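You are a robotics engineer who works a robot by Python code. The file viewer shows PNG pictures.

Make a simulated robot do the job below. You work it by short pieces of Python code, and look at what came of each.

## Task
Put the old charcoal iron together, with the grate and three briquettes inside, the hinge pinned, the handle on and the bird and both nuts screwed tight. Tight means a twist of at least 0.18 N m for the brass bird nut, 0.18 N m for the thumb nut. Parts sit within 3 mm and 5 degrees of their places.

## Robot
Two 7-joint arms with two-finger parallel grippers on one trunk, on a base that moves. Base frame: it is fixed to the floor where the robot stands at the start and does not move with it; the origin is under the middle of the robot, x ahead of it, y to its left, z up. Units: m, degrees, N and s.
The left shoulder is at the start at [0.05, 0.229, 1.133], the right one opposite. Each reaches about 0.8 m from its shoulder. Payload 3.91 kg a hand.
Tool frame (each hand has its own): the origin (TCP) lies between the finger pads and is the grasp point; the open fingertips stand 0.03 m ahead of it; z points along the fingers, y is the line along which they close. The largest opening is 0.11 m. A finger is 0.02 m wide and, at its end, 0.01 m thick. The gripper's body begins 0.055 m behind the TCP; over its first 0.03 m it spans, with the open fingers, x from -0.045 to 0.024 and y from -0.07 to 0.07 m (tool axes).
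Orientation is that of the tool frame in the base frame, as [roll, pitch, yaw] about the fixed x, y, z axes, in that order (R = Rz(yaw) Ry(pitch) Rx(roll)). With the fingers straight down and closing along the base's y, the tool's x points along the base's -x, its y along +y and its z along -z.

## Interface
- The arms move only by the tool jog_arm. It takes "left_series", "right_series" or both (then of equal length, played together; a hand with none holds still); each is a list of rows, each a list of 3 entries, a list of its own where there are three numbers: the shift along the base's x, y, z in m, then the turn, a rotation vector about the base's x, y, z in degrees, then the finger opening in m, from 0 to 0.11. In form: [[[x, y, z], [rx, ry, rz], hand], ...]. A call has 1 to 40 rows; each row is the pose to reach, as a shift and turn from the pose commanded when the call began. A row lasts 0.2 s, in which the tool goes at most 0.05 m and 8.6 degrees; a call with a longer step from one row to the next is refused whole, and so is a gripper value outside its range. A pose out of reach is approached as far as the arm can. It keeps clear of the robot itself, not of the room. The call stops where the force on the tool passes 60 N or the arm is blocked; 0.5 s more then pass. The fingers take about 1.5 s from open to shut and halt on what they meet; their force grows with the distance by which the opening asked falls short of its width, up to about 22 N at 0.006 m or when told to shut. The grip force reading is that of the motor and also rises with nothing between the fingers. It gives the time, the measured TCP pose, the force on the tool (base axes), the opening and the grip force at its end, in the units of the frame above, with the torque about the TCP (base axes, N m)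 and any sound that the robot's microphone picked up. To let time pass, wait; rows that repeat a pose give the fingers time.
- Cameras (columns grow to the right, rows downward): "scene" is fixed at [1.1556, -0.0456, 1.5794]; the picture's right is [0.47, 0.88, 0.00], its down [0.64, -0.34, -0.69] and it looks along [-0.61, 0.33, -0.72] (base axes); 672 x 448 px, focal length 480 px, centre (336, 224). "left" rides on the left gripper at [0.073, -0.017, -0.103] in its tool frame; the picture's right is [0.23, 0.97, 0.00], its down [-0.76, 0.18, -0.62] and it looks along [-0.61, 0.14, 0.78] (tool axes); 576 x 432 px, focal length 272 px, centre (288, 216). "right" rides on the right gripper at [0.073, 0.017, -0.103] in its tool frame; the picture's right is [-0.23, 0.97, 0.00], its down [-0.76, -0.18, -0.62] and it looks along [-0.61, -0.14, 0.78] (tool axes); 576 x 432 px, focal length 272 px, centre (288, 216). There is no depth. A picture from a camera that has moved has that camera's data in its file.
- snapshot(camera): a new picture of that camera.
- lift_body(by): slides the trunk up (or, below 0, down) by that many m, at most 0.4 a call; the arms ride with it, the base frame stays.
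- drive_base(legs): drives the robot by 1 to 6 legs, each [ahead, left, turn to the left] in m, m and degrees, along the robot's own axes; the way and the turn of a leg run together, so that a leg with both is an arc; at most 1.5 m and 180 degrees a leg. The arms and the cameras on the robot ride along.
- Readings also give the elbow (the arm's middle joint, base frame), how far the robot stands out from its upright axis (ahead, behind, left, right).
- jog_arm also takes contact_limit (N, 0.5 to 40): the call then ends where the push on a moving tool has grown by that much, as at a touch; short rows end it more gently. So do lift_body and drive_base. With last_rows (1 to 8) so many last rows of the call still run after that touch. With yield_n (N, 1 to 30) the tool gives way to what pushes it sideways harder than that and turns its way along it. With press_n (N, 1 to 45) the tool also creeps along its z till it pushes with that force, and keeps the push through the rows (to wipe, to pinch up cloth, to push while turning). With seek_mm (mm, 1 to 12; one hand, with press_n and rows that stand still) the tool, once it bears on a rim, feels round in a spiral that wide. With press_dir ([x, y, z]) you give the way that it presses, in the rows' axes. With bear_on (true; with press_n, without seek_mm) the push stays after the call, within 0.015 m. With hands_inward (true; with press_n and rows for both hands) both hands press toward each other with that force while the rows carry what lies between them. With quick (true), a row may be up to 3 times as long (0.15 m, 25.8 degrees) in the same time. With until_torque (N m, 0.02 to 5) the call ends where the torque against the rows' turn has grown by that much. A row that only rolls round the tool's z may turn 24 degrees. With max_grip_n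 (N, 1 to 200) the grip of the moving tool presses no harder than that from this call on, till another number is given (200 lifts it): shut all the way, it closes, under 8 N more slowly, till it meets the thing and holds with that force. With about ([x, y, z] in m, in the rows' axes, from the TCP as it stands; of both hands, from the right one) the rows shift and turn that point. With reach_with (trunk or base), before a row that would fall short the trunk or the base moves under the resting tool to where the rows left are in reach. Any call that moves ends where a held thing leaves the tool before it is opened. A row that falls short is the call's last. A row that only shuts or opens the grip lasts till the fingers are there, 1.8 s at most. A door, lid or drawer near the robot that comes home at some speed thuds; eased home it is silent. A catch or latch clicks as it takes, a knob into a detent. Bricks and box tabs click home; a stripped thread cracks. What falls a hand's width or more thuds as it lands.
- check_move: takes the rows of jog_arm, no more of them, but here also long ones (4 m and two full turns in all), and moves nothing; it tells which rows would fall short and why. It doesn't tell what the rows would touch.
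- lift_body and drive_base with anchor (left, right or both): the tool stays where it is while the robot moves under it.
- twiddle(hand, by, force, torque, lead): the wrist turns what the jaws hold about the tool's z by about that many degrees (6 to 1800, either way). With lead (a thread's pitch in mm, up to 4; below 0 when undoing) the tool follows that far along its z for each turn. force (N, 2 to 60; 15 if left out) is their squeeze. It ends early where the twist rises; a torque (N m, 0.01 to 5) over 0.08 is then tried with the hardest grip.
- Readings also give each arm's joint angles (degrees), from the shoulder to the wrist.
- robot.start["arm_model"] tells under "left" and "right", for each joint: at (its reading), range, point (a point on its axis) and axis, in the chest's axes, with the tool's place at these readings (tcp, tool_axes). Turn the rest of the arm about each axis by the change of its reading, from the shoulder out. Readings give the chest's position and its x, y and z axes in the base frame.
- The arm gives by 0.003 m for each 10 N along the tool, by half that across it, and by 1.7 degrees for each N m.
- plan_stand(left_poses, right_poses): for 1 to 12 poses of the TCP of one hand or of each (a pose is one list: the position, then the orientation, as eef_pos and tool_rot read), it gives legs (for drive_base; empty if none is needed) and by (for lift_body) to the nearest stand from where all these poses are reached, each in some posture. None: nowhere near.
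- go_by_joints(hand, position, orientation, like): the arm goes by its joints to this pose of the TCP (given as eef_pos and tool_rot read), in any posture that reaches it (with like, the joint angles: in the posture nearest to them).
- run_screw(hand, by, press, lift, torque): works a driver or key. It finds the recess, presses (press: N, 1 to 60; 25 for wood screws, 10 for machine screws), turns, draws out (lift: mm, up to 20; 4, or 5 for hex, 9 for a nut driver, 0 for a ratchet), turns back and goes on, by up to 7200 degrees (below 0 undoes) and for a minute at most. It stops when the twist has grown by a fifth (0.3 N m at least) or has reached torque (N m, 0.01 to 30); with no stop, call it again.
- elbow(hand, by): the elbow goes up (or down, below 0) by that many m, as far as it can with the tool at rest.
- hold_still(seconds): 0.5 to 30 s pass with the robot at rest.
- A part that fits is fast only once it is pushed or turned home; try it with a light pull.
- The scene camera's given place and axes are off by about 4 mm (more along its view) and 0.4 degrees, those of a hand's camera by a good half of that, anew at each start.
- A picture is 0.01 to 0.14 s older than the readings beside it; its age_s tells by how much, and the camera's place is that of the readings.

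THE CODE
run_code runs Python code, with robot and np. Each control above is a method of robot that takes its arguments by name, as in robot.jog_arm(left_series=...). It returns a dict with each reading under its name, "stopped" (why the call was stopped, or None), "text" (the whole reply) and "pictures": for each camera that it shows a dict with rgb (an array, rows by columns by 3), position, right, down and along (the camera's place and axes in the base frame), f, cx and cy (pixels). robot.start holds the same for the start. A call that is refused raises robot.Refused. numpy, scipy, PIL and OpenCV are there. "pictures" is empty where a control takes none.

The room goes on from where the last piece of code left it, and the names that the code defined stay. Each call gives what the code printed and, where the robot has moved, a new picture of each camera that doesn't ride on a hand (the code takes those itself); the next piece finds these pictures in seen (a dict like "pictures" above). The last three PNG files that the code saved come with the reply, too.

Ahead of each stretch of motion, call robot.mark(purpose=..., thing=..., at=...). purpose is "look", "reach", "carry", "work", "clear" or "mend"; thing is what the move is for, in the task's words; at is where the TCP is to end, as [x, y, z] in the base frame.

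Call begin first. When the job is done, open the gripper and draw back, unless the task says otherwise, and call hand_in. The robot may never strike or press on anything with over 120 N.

Request:
begin()

```text
The code runs in /workdir/runs/start0.
t: 0.0
left_eef_pos: [0.4908, 0.2294, 1.1548]
left_tool_rot: [-180.0, 0.0, 180.0]
left_force: [-0.1, -0.5, 0.0]
left_moment: [0.01, -0.02, -0.01]
left_finger_gap: 0.1098
left_gripper_force: 0.1
left_joint angles: [107.8, 39.2, -77.6, 81.2, -78.9, 115.2, -133.9]
left_elbow: [0.2894, 0.4071, 1.2132]
right_eef_pos: [0.4154, 0.0196, 1.196]
right_tool_rot: [180.0, 0.1, 180.0]
right_force: [0.5, -0.1, 0.5]
right_moment: [0.01, 0.04, 0.01]
right_finger_gap: 0.11
right_gripper_force: 0.0
right_joint angles: [111.4, 5.2, -70.5, 74.7, -73.3, 115.2, -103.0]
right_elbow: [0.3379, -0.237, 1.2527]
trunk travel left (down, up): [-0.353, 0.15]
robot x, y, heading: [0.0, -0.0015, -0.1]
stands out: [0.539, 0.295, 0.478, 0.306]
chest position: [-0.0007, 0.001, 1.1336]
chest axes: [[1.0, 0.0, 0.0], [0.0, 1.0, 0.0], [0.0, 0.0, 1.0]]
at 0 s; pictures: scene
```

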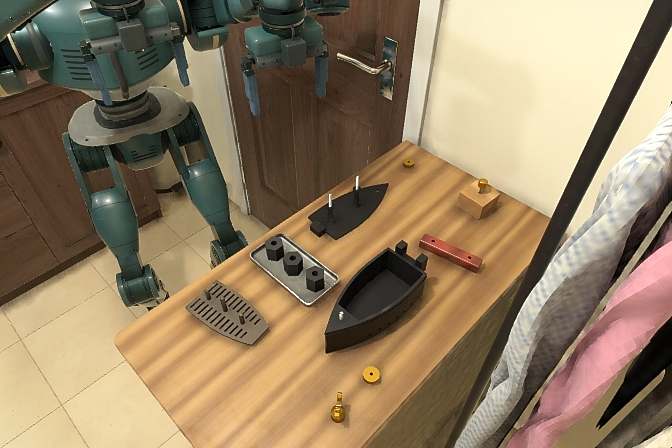

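```python
from PIL import Image
import pprint
print(robot.start.keys())
pprint.pprint({k:v for k,v in robot.start.items() if k not in('pictures','text')})
P={}
for c in ['scene','left','right']:
    r=robot.snapshot(camera=c)
    P[c]=r['pictures'][c]
    print({k:v for k,v in P[c].items() if k!='rgb'})
im=Image.fromarray(P['scene']['rgb'])
im.crop((160,130,540,440)).resize((1520,1240),Image.LANCZOS).save('s.png')
Image.fromarray(P['left']['rgb']).resize((1152,864),Image.LANCZOS).save('l.png')
Image.fromarray(P['right']['rgb']).resize((1152,864),Image.LANCZOS).save('r.png')
```

```text
dict_keys(['stopped', 'text', 't', 'left_eef_pos', 'left_tool_rot', 'left_force', 'left_moment', 'left_finger_gap', 'left_gripper_force', 'left_joint angles', 'left_elbow', 'right_eef_pos', 'right_tool_rot', 'right_force', 'right_moment', 'right_finger_gap', 'right_gripper_force', 'right_joint angles', 'right_elbow', 'trunk travel left (down, up)', 'robot x, y, heading', 'stands out', 'chest position', 'chest axes', 'pictures', 'arm_model'])
{'arm_model': {'left': {'at': [107.82,
                               39.22,
                               -77.57,
                               81.24,
                               -78.87,
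                               115.16,
                               -133.91],
                        'axis': [[0.0, -1.0, 0.0],
                                 [-0.306, 0.0, 0.952],
                                 [-0.7376, -0.6322, -0.2371],
                                 [0.4284, -0.1668, -0.8881],
                                 [-0.6282, 0.6514, -0.4254],
                                 [0.7199, 0.694, -0.0004],
                                 [0.0001, 0.0004, 1.0]],
                        'point': [[0.05, 0.1646, 0.0],
                                  [0.05, 0.229, 0.0],
                                  [0.1186, 0.2878, 0.022],
                                  [0.2891, 0.4099, 0.0814],
                                  [0.3624, 0.3621, 0.1257],
                                  [0.4906, 0.2292, 0.2125],
                                  [0.4905, 0.2292, 0.1575]],
                        'range': [[-66.0, 170.0],
                                  [-23.0, 147.0],
                                  [-147.0, 147.0],
                                  [2.0, 144.0],
                                  [-164.0, 164.0],
                                  [-115.0, 115.0],
                                  [-172.0, 172.0]],
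                        'slides': [False,
                                   False,
                                   False,
                                   False,
                                   False,
                                   False,
                                   False],
                        'tcp': [0.4905, 0.2292, 0.0225],
                        'tool_axes': [[-1.0, -0.0007, 0.0001],
                                      [-0.0007, 1.0, -0.0004],
                                      [-0.0001, -0.0004, -1.0]]},
               'right': {'at': [111.39,
                                5.18,
                                -70.52,
                                74.69,
                                -73.32,
                                115.16,
                                -103.02],
                         'axis': [[0.0, -1.0, 0.0],
                                  [0.3646, 0.0, -0.9311],
                                  [0.9273, -0.0903, 0.3632],
                                  [-0.3718, -0.3321, 0.8669],
                                  [0.2041, 0.8817, 0.4253],
                                  [-0.9742, 0.2257, -0.0004],
                                  [0.0004, 0.0, -1.0]],
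                         'point': [[0.05, -0.1646, 0.0],
                                   [0.05, -0.229, 0.0],
                                   [0.1362, -0.2374, 0.0338],
                                   [0.3366, -0.2382, 0.1194],
                                   [0.3743, -0.1603, 0.1654],
                                   [0.416, 0.0196, 0.2522],
                                   [0.416, 0.0196, 0.1972]],
                         'range': [[-66.0, 170.0],
                                   [-23.0, 147.0],
                                   [-147.0, 147.0],
                                   [2.0, 144.0],
                                   [-164.0, 164.0],
                                   [-115.0, 115.0],
                                   [-172.0, 172.0]],
                         'slides': [False,
                                    False,
                                    False,
                                    False,
                                    False,
                                    False,
                                    False],
                         'tcp': [0.416, 0.0196, 0.0622],
                         'tool_axes': [[-1.0, 0.0004, -0.0004],
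                                       [0.0004, 1.0, 0.0],
                                       [0.0004, 0.0, -1.0]]}},
 'chest axes': [[1.0, 0.0, 0.0], [0.0, 1.0, 0.0], [0.0, 0.0, 1.0]],
 'chest position': [-0.0007, 0.001, 1.1336],
 'left_eef_pos': [0.4908, 0.2294, 1.1548],
 'left_elbow': [0.2894, 0.4071, 1.2132],
 'left_finger_gap': 0.1098,
 'left_force': [-0.1, -0.5, 0.0],
 'left_gripper_force': 0.1,
 'left_joint angles': [107.8, 39.2, -77.6, 81.2, -78.9, 115.2, -133.9],
 'left_moment': [0.01, -0.02, -0.01],
 'left_tool_rot': [-180.0, 0.0, 180.0],
 'right_eef_pos': [0.4154, 0.0196, 1.196],
 'right_elbow': [0.3379, -0.237, 1.2527],
 'right_finger_gap': 0.11,
 'right_force': [0.5, -0.1, 0.5],
 'right_gripper_force': 0.0,
 'right_joint angles': [111.4, 5.2, -70.5, 74.7, -73.3, 115.2, -103.0],
 'right_moment': [0.01, 0.04, 0.01],
 'right_tool_rot': [180.0, 0.1, 180.0],
 'robot x, y, heading': [0.0, -0.0015, -0.1],
 'stands out': [0.539, 0.295, 0.478, 0.306],
 'stopped': None,
 't': 0.0,
 'trunk travel left (down, up)': [-0.353, 0.15]}
{'position': array([ 1.1556, -0.0456,  1.5794]), 'right': array([0.4748, 0.8801, 0.    ]), 'down': array([ 0.6351, -0.3426, -0.6923]), 'along': array([-0.6093,  0.3287, -0.7216]), 'f': 479.6, 'cx': 336.0, 'cy': 224.0, 'age_s': 0.118}
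{'position': array([0.4177, 0.2127, 1.2584]), 'right': array([-2.270e-01,  9.739e-01, -8.000e-04]), 'down': array([0.7614, 0.178 , 0.6234]), 'along': array([ 0.6073,  0.1409, -0.7819]), 'f': 271.9, 'cx': 288.0, 'cy': 216.0, 'age_s': 0.118}
{'position': array([0.3441, 0.0366, 1.2962]), 'right': array([0.2264, 0.974 , 0.0012]), 'down': array([ 0.7615, -0.1777,  0.6233]), 'along': array([ 0.6073, -0.1402, -0.782 ]), 'f': 271.9, 'cx': 288.0, 'cy': 216.0, 'age_s': 0.093}
at 0 s; pictures: s.png, l.png, r.png
```

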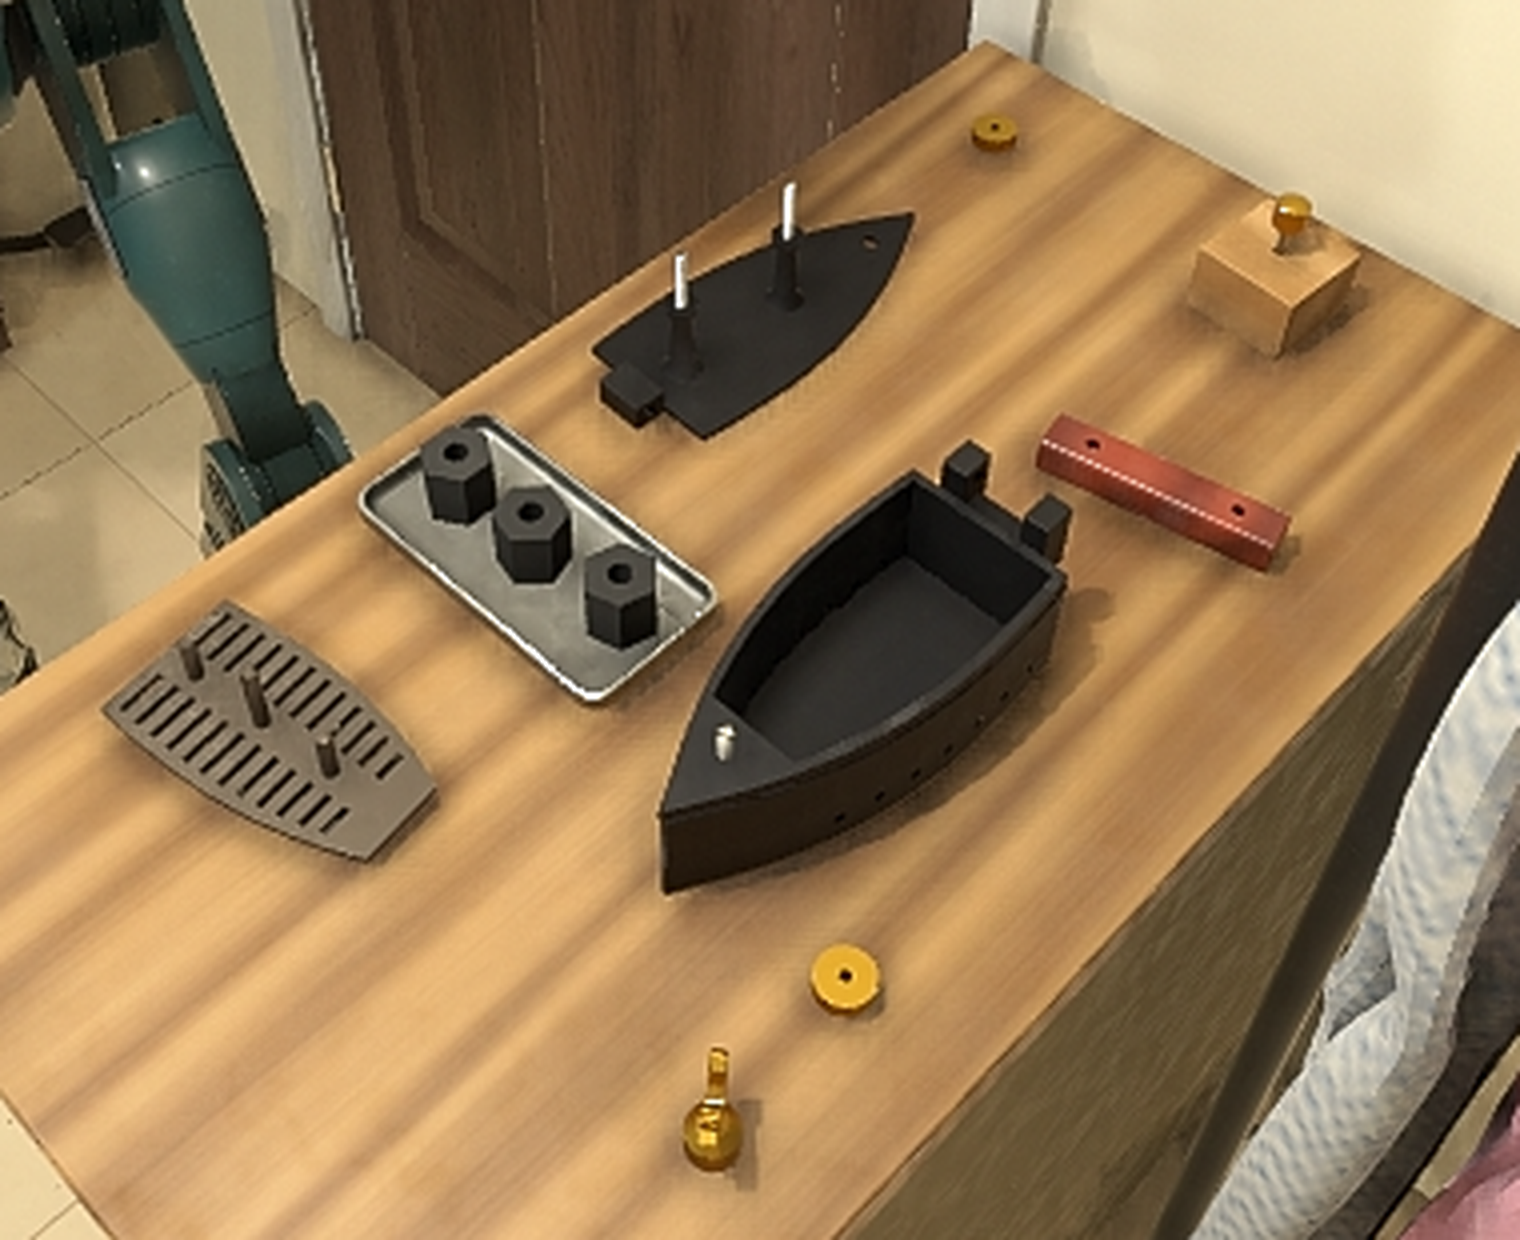

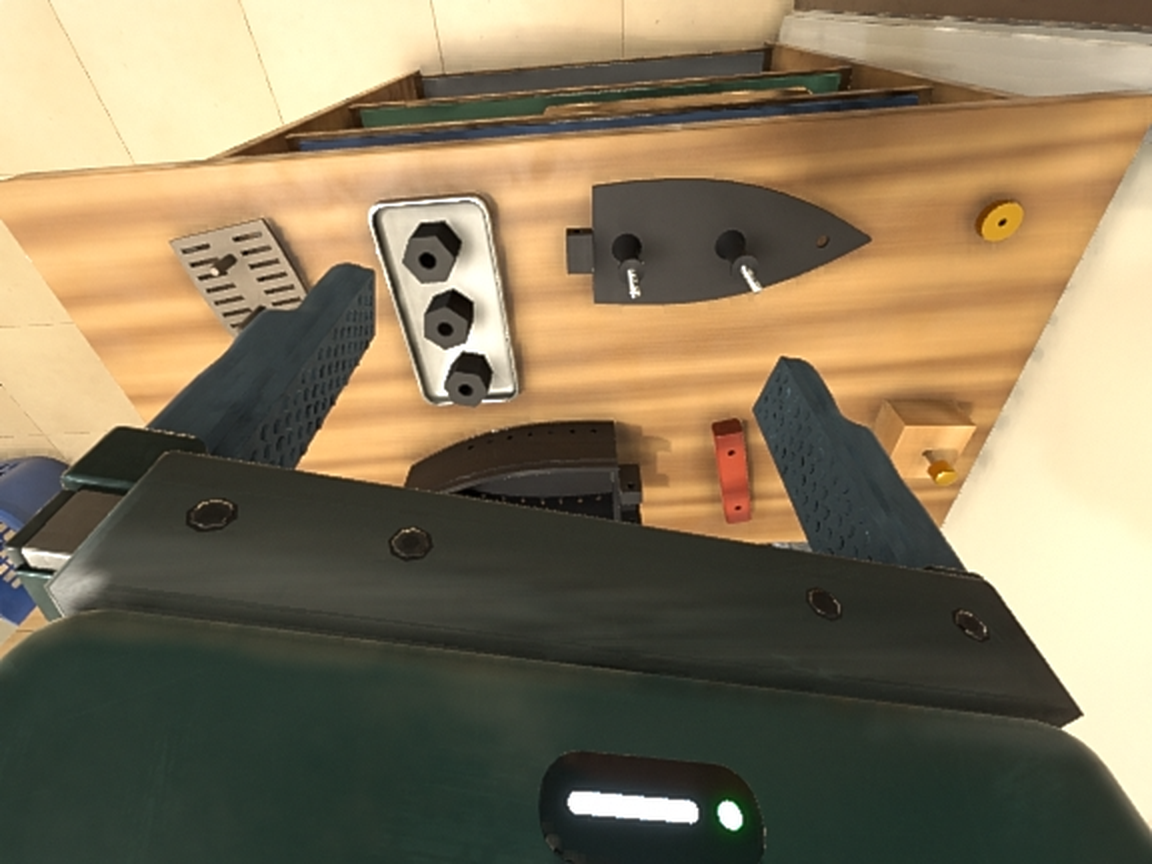

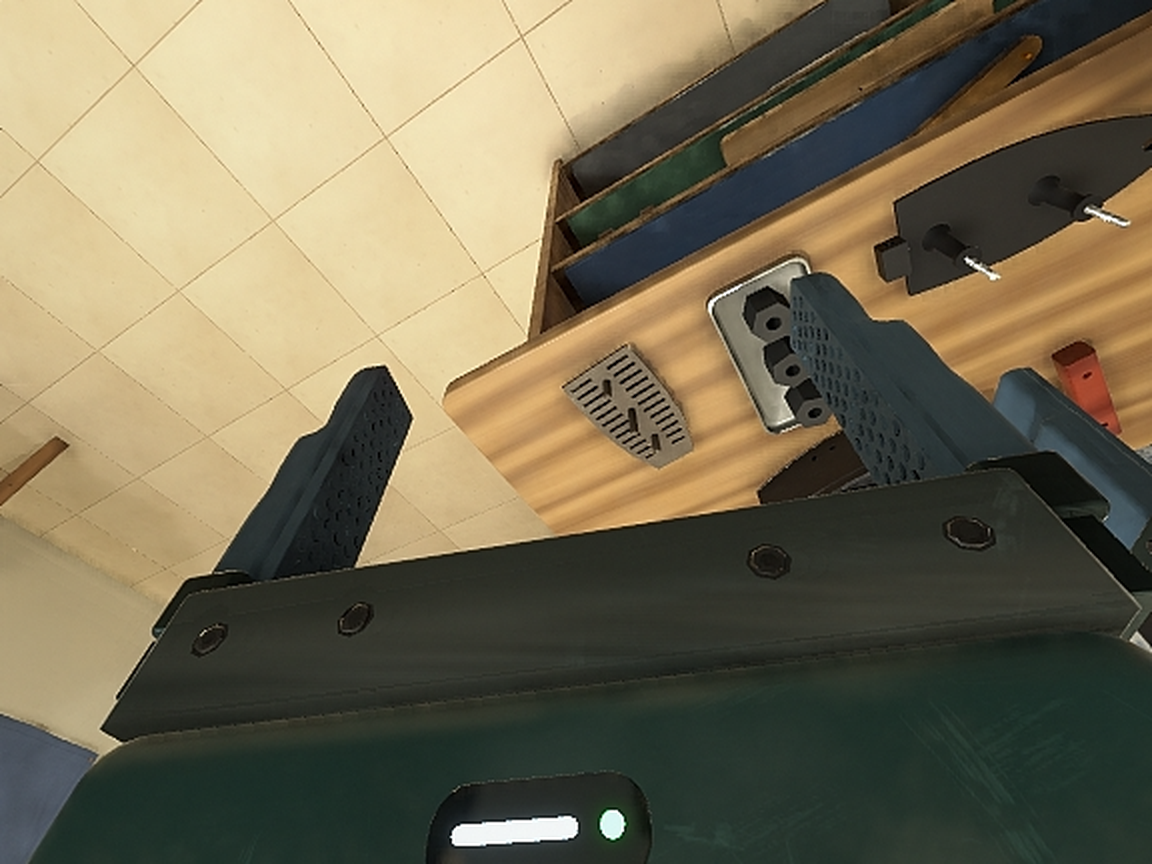

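```python
import cv2
from PIL import ImageDraw
from scipy.spatial.transform import Rotation as Rot
def ray(p,u,v):
    d=np.array(p['along'])+np.array(p['right'])*(u-p['cx'])/p['f']+np.array(p['down'])*(v-p['cy'])/p['f']
    return np.array(p['position']),d/np.linalg.norm(d)
def onz(p,u,v,z):
    o,d=ray(p,u,v); return o+d*(z-o[2])/d[2]
def proj(p,X):
    d=np.array(X)-np.array(p['position'])
    a=d@np.array(p['along'])
    return np.stack([p['cx']+p['f']*(d@np.array(p['right']))/a,p['cy']+p['f']*(d@np.array(p['down']))/a],-1)
def tri(obs):
    A=np.zeros((3,3));b=np.zeros(3)
    for p,u,v in obs:
        o,d=ray(p,u,v);M=np.eye(3)-np.outer(d,d);A+=M;b+=M@o
    X=np.linalg.solve(A,b)
    return X,[np.round(proj(p,X)-[u,v],1) for p,u,v in obs]
def zoom(p,box,s,name=None,pts=None,lines=None,gamma=1,step=10):
    # coordinates: continuous, pixel i spans i..i+1
    a=p['rgb'].astype(float)/255
    a=(a**gamma*255).astype(np.uint8)
    im=Image.fromarray(a).crop(box).resize((int((box[2]-box[0])*s),int((box[3]-box[1])*s)),Image.BICUBIC)
    d=ImageDraw.Draw(im)
    for u in range((box[0]//step+1)*step,box[2],step):
        d.line([((u-box[0])*s,0),((u-box[0])*s,8)],fill=(0,255,255)); d.text(((u-box[0])*s-8,10),str(u),fill=(0,255,255))
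        for v in range((box[1]//step+1)*step,box[3],step):
            x,y=(u-box[0])*s,(v-box[1])*s
            d.ellipse([x-1,y-1,x+1,y+1],fill=(0,255,255))
    for v in range((box[1]//step+1)*step,box[3],step):
        d.line([(0,(v-box[1])*s),(8,(v-box[1])*s)],fill=(0,255,255)); d.text((10,(v-box[1])*s-5),str(v),fill=(0,255,255))
    if pts is not None:
        for X in pts:
            u,v=proj(p,X); x,y=(u-box[0])*s,(v-box[1])*s
            d.line([(x-5,y),(x+5,y)],fill=(255,0,0)); d.line([(x,y-5),(x,y+5)],fill=(255,0,0))
    if lines is not None:
        for L in lines:
            q=(proj(p,np.array(L))-box[:2])*s
            d.line([tuple(x) for x in q],fill=(0,255,0))
    if name: im.save(name)
    return im
P0=dict(P)
zoom(P['scene'],(310,230,450,365),9,'a.png',gamma=0.6)
zoom(P['scene'],(175,225,345,355),8,'b.png',gamma=0.8)
zoom(P['scene'],(295,150,510,280),7,'c.png',gamma=0.7)
```

```text
at 0 s; pictures: a.png, b.png, c.png
```

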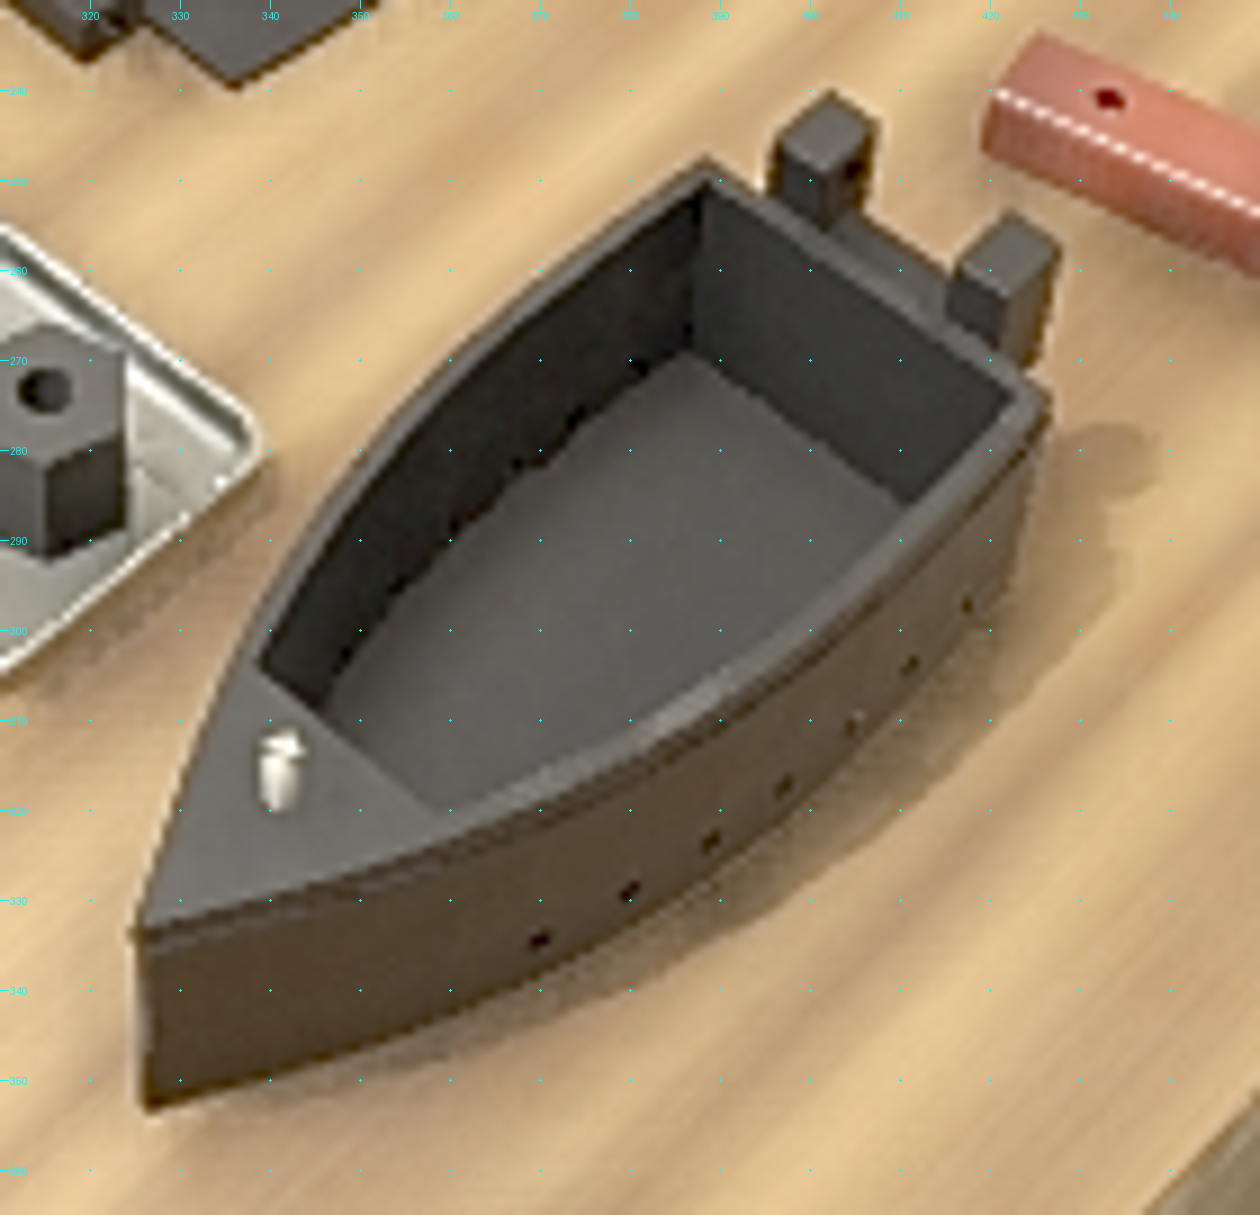

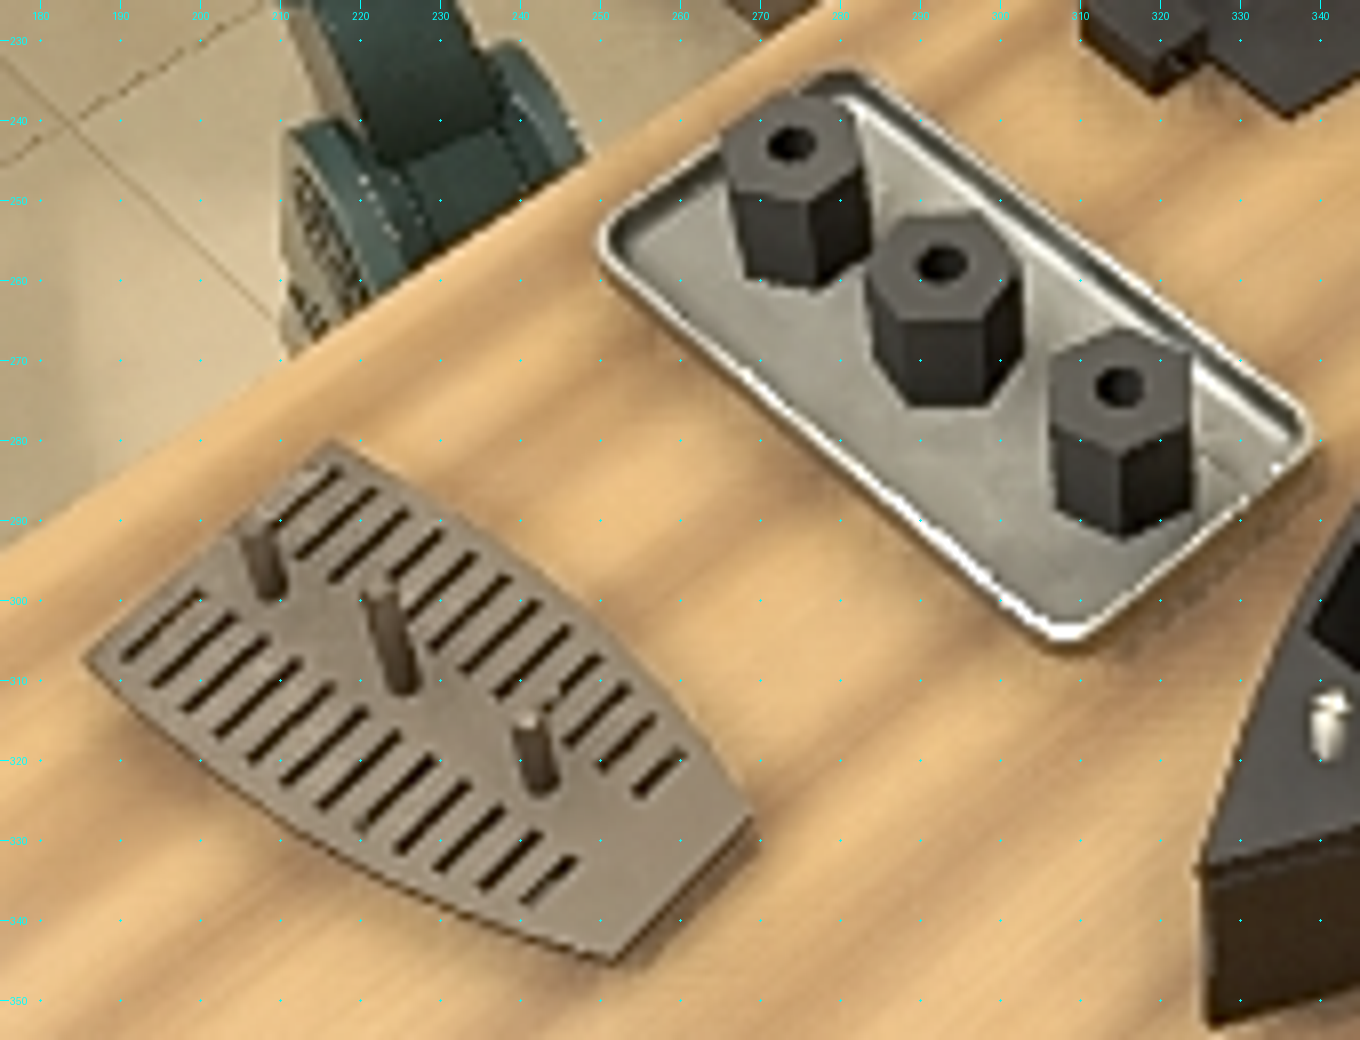

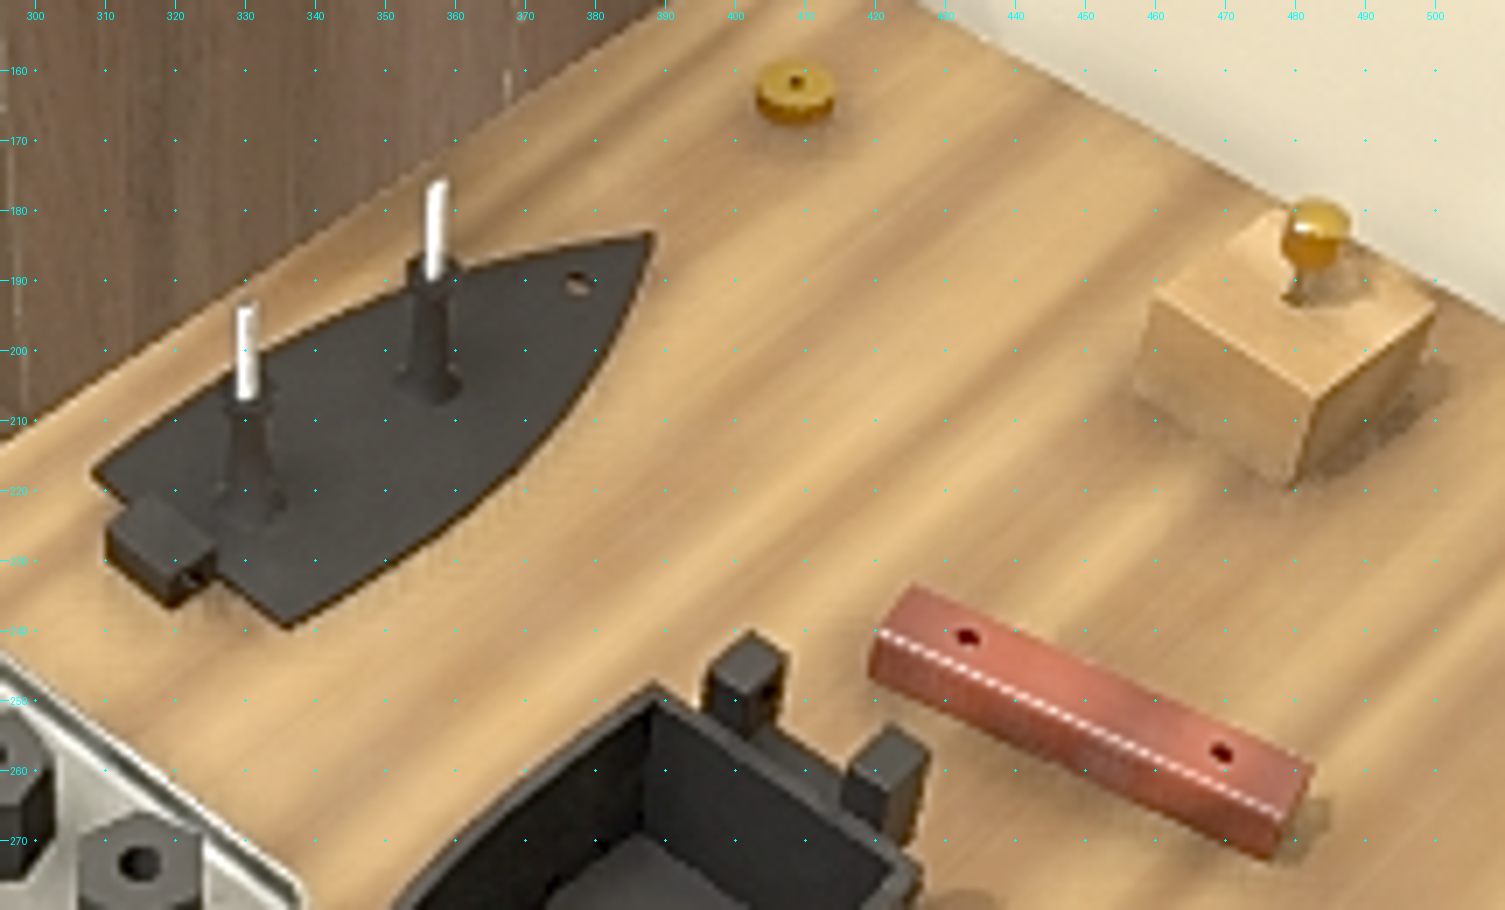

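```python
zoom(P['left'],(70,80,290,250),6.5,'a.png',gamma=0.8)
zoom(P['left'],(270,80,530,270),5.8,'b.png',gamma=0.7)
zoom(P['right'],(270,50,576,260),5,'c.png',gamma=0.7)
```

```text
at 0 s; pictures: a.png, b.png, c.png
```

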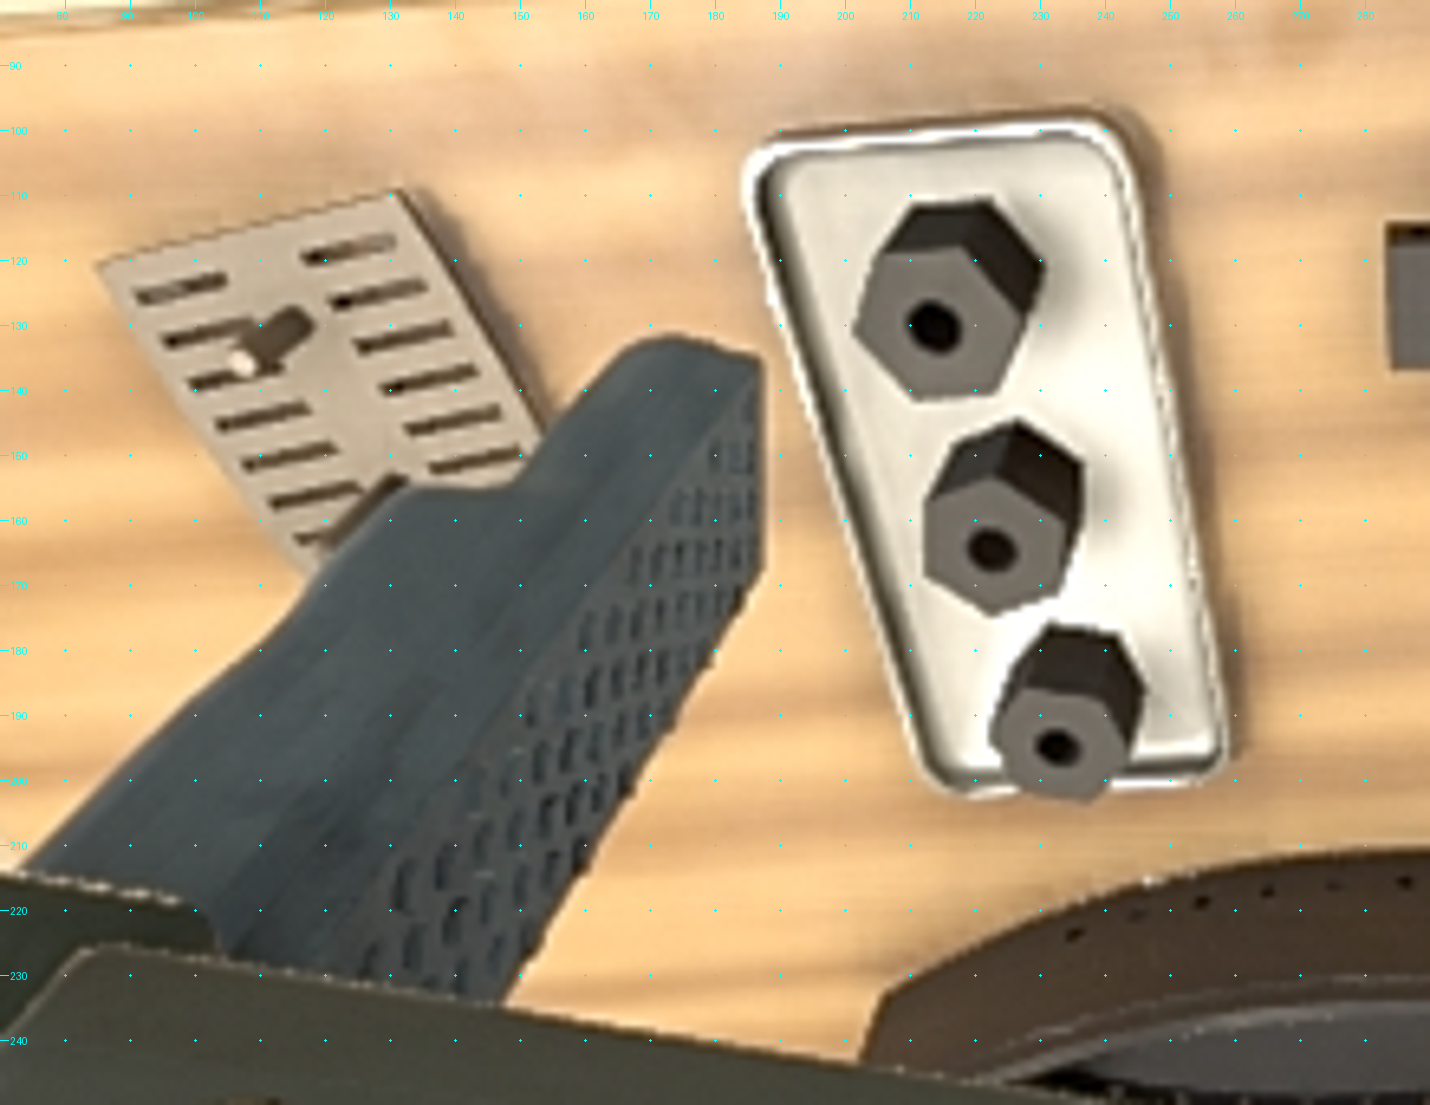

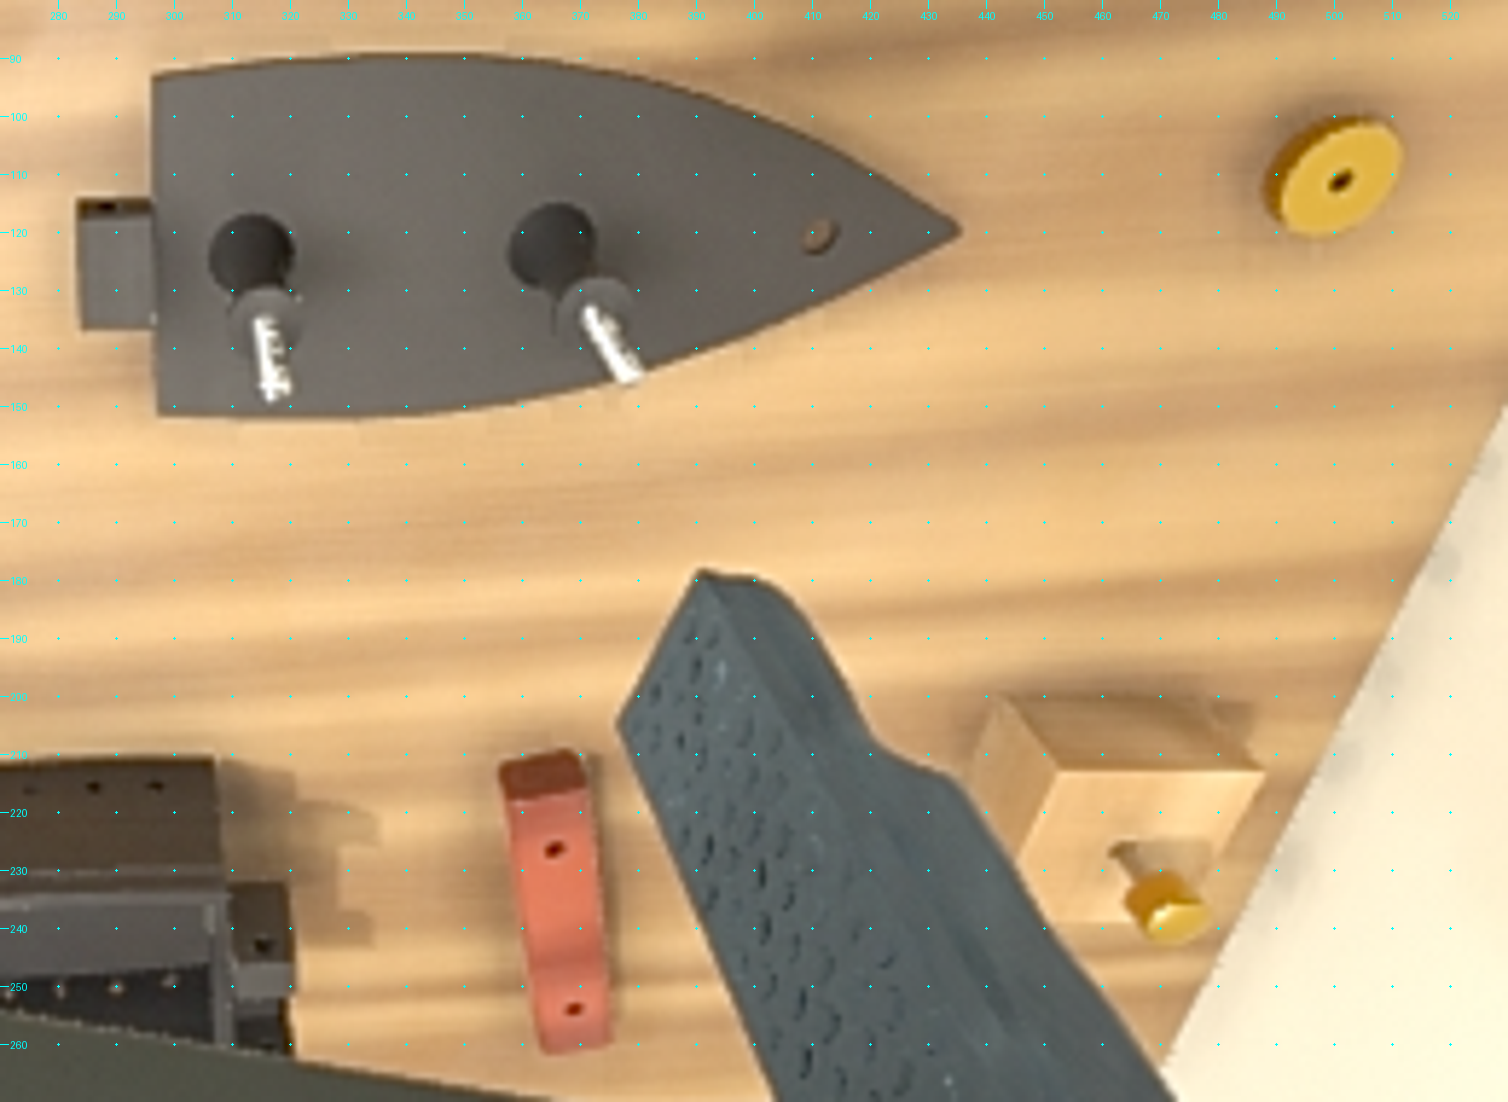

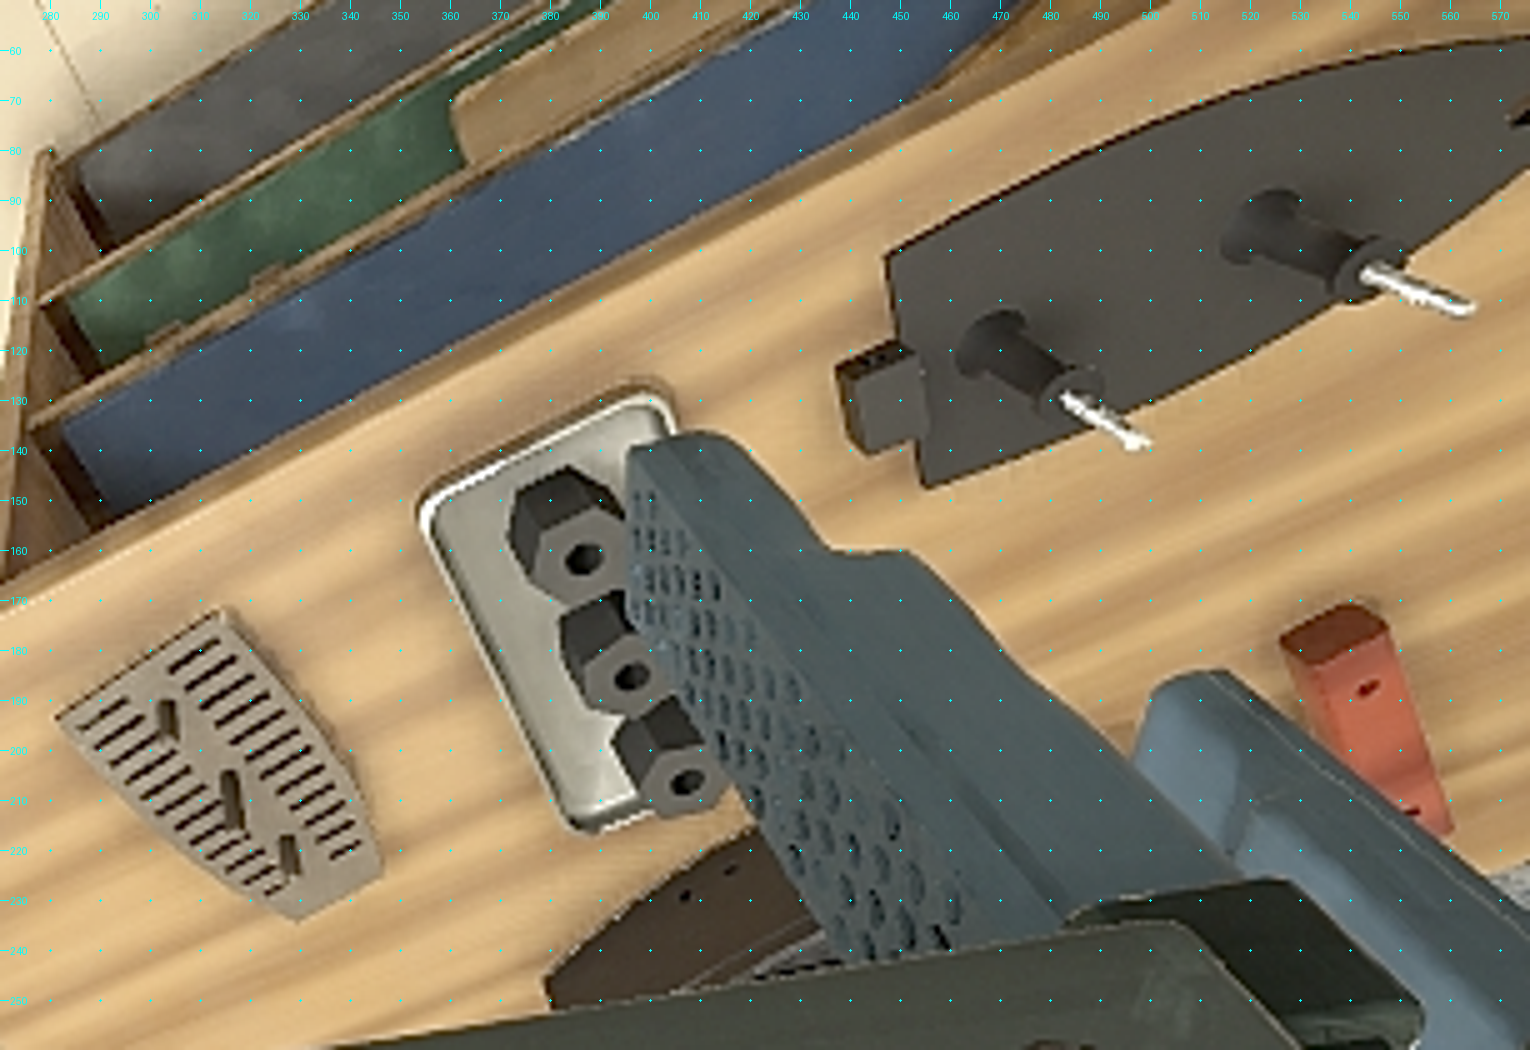

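```python
S,L,Rr='scene','left','right'
obs0={
'b1':{S:(273.9,243.0),L:(214,130.3),Rr:(386.6,161.8)},
'b2':{S:(292.6,257.9),L:(222.5,164.6),Rr:(396.2,185.4)},
'b3':{S:(315.0,273.3),L:(232.6,194.9),Rr:(407.2,206.2)},
'g_rl':{S:(216.3,279.8),L:(131.5,109.1),Rr:(314.6,172)},
'g_rr':{S:(185.5,306.9),L:(84.8,120.6),Rr:(281,193.6)},
'g_fl':{S:(269,326.8),Rr:(347,225)},
'g_fr':{S:(251.5,345),Rr:(329.6,234.2)},
'sp1':{S:(206.9,291.3),L:(107.4,135.8)},
'lid_c1':{S:(308,217.1),L:(296.2,93.1),Rr:(447.6,101.6)},
'lid_c2':{S:(336.1,239.4),L:(297.1,151.6),Rr:(455,147.6)},
'lid_tip':{S:(388.6,183.1),L:(436,119.7)},
'lid_hole':{S:(377.4,190.4),L:(411.4,120.9)},
'st1':{S:(330.1,193.9),L:(317.1,147.6),Rr:(498,138.4)},
'st2':{S:(357.4,176),L:(378.6,144.7),Rr:(563.2,111.8)},
'nut1':{S:(408.7,161.7),L:(501,111.2)},
'pin':{S:(483.6,181.1),L:(472.6,238.8)},
'h1':{S:(433.1,240.9),L:(365.7,226.6),Rr:(543.6,187.6)},
'h2':{S:(469.6,257.4),L:(369,254),Rr:(552.2,212.2)},
'blk':{S:(459.7,191.9),L:(452.4,212.8)},
'tipbot':{S:(326.3,353.3),L:(206,233.2),Rr:(379,246.3)},
}
for k,o in obs0.items():
    X,e=tri([(P0[c],*uv) for c,uv in o.items()]); print(k,X.round(4),e)
zoom(P['scene'],(315,355,395,430),14,'a.png',gamma=0.8)
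```

```text
b1 [0.5742 0.1423 0.9037] [array([ 3.4, -0.9]), array([-3.9, -0.2]), array([-1.3, -1.3])]
b2 [0.6233 0.1579 0.9033] [array([ 3.2, -1. ]), array([-3.2,  0. ]), array([-1.2, -1.2])]
b3 [0.6736 0.178  0.9026] [array([ 3. , -1.2]), array([-2.7,  0.1]), array([-1.2, -1.1])]
g_rl [0.5832 0.0241 0.8739] [array([ 5.1, -0.8]), array([-3.9,  0. ]), array([-3., -1.])]
g_rr [ 0.6151 -0.0434  0.8732] [array([ 5. , -0.2]), array([-4.4, -0.3]), array([-2.1, -0.7])]
g_fl [0.7194 0.067  0.8762] [array([ 3.1, -1.5]), array([-2.8,  0.2])]
g_fr [0.7373 0.0289 0.8754] [array([ 3.5, -1.5]), array([-2.9,  0.2])]
sp1 [ 0.6173 -0.004   0.8945] [array([3.5, 0.4]), array([-4.9, -2. ])]
lid_c1 [0.5123 0.2411 0.8714] [array([ 2.4, -1.1]), array([-3.4,  0.3]), array([-0.9, -1.6])]
lid_c2 [0.5936 0.2633 0.8702] [array([ 2.4, -1.2]), array([-2.8, -0.1]), array([-0.8, -1.1])]
lid_tip [0.5    0.4444 0.8703] [array([ 1.1, -0.9]), array([-2. , -0.9])]
lid_hole [0.5091 0.4102 0.8708] [array([ 1.4, -1. ]), array([-2.5, -1.2])]
st1 [0.5465 0.2747 0.9498] [array([ 2.1, -1.2]), array([-3.1, -0.6]), array([-0.8, -0.9])]
st2 [0.5266 0.3455 0.9511] [array([ 1.2, -0.9]), array([-2.9,  0.2]), array([ 0.2, -1.4])]
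nut1 [0.4678 0.5184 0.8801] [array([ 0.8, -0.8]), array([-1.9, -0.7])]
pin [0.6463 0.5726 0.9346] [array([ 0.5, -0.6]), array([-1. , -0.5])]
h1 [0.6989 0.4182 0.8875] [array([ 1.6, -1.4]), array([-1.9,  0.2]), array([-0.7, -1.2])]
h2 [0.7647 0.454  0.8864] [array([ 1.4, -1.3]), array([-1.5,  0.2]), array([-0.7, -1.1])]
blk [0.6243 0.5368 0.9032] [array([ 0.8, -0.8]), array([-1.4, -0.7])]
tipbot [0.804  0.1334 0.8651] [array([ 4. , -1.7]), array([-2.3,  0.6]), array([-1.7, -1.3])]
at 0 s; pictures: a.png
```

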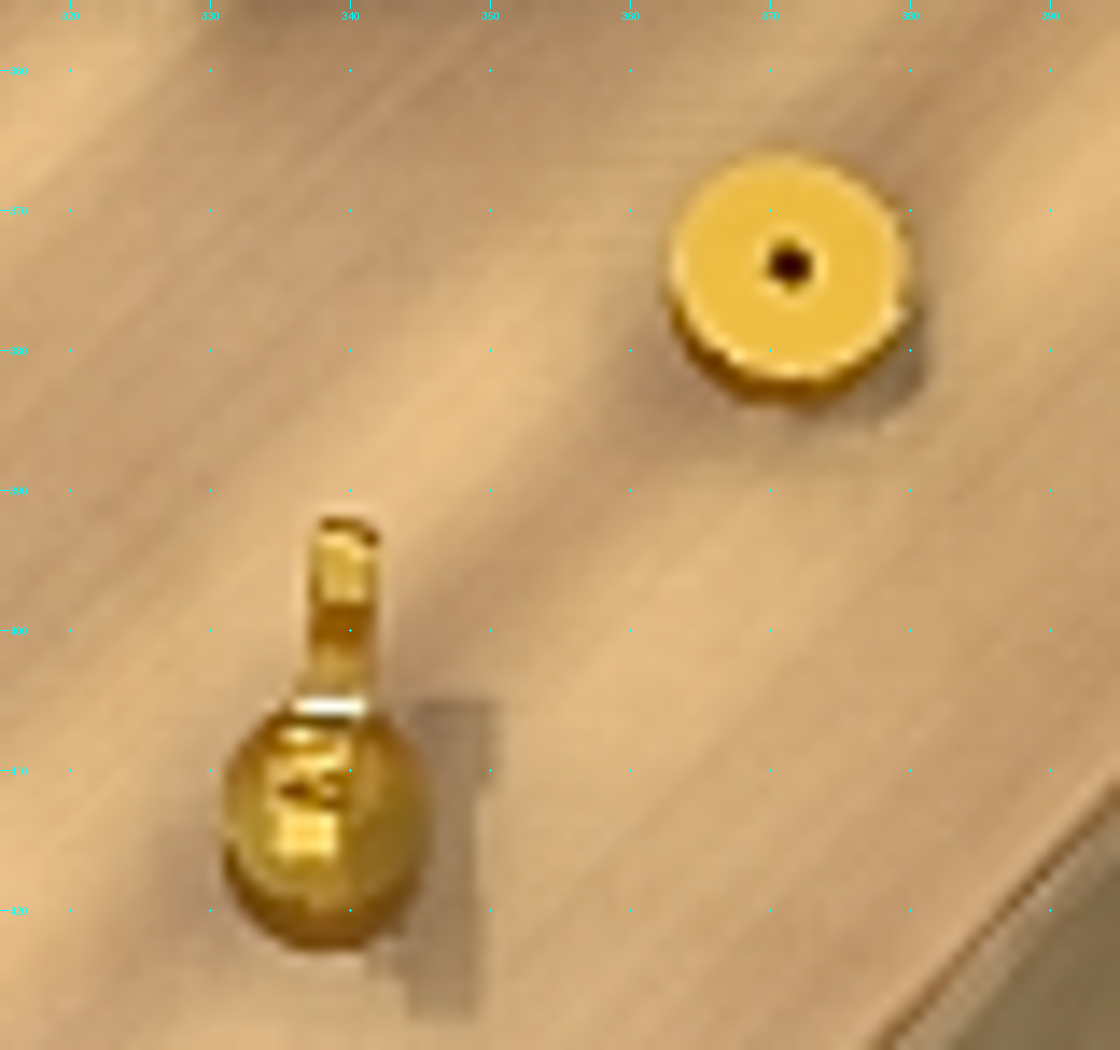

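```python
from scipy.optimize import least_squares
def Rof(rpy): return Rot.from_euler('xyz',rpy,degrees=True).as_matrix()
views={}  # name -> dict(cam,pic,tcp,R)
def addview(name,cam,pic,r):
    v=dict(cam=cam,pic=pic)
    if cam!='scene':
        v['tcp']=np.array(r[cam+'_eef_pos']); v['R']=Rof(r[cam+'_tool_rot'])
    views[name]=v
for c in P0: addview(c,c,P0[c],robot.start)
cal={c:np.zeros(6) for c in P0}
def corr(pic,e):
    A=np.stack([pic['right'],pic['down'],pic['along']],1)
    U,_,Vt=np.linalg.svd(A);A=U@Vt
    A2=A@Rot.from_rotvec(e[3:6]).as_matrix()
    q=dict(pic); q['position']=np.array(pic['position'])+A@e[:3]
    q['right'],q['down'],q['along']=A2.T
    return q
def V(n): return corr(views[n]['pic'],cal[views[n]['cam']])
for c in ['left','right']:
    v=views[c]; print(v['R'].T@(v['pic']['position']-v['tcp']), v['R'].T@v['pic']['along'])
r=robot.snapshot(camera='left'); print(r['text'])
ps=P0['scene']
for uv in [(115,341),(408,140),(549,218),(193,448),(360,448)]:
    print(uv,onz(ps,*uv,0.865).round(3))
def fingers(tcp,R,gap):
    out=[]
    for s in(1,-1):
        for x in(.01,-.01):
            out.append(tcp+R@np.array([x,s*gap/2,0.03]))
            out.append(tcp+R@np.array([x,s*(gap/2+.01),0.03]))
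    return out
pts=fingers(views['left']['tcp'],views['left']['R'],.11)+fingers(views['right']['tcp'],views['right']['R'],.11)
zoom(ps,(70,10,350,130),5.4,'a.png',pts=pts,gamma=0.7)
zoom(P0['left'],(120,110,460,260),4.4,'b.png',pts=pts[:8],gamma=0.7)
zoom(P0['right'],(120,110,576,260),3.4,'c.png',pts=pts,gamma=0.7)
```

```text
[ 0.0731 -0.0167 -0.1036] [-0.6073  0.1409  0.7819]
[ 0.07112501  0.017      -0.10032429] [-0.60593423 -0.1402      0.78305875]
taken
(115, 341) [ 0.616 -0.174  0.865]
(408, 140) [0.383 0.574 0.865]
(549, 218) [0.748 0.68  0.865]
(193, 448) [ 0.845 -0.11   0.865]
(360, 448) [0.958 0.1   0.865]
at 0 s; pictures: a.png, b.png, c.png
```

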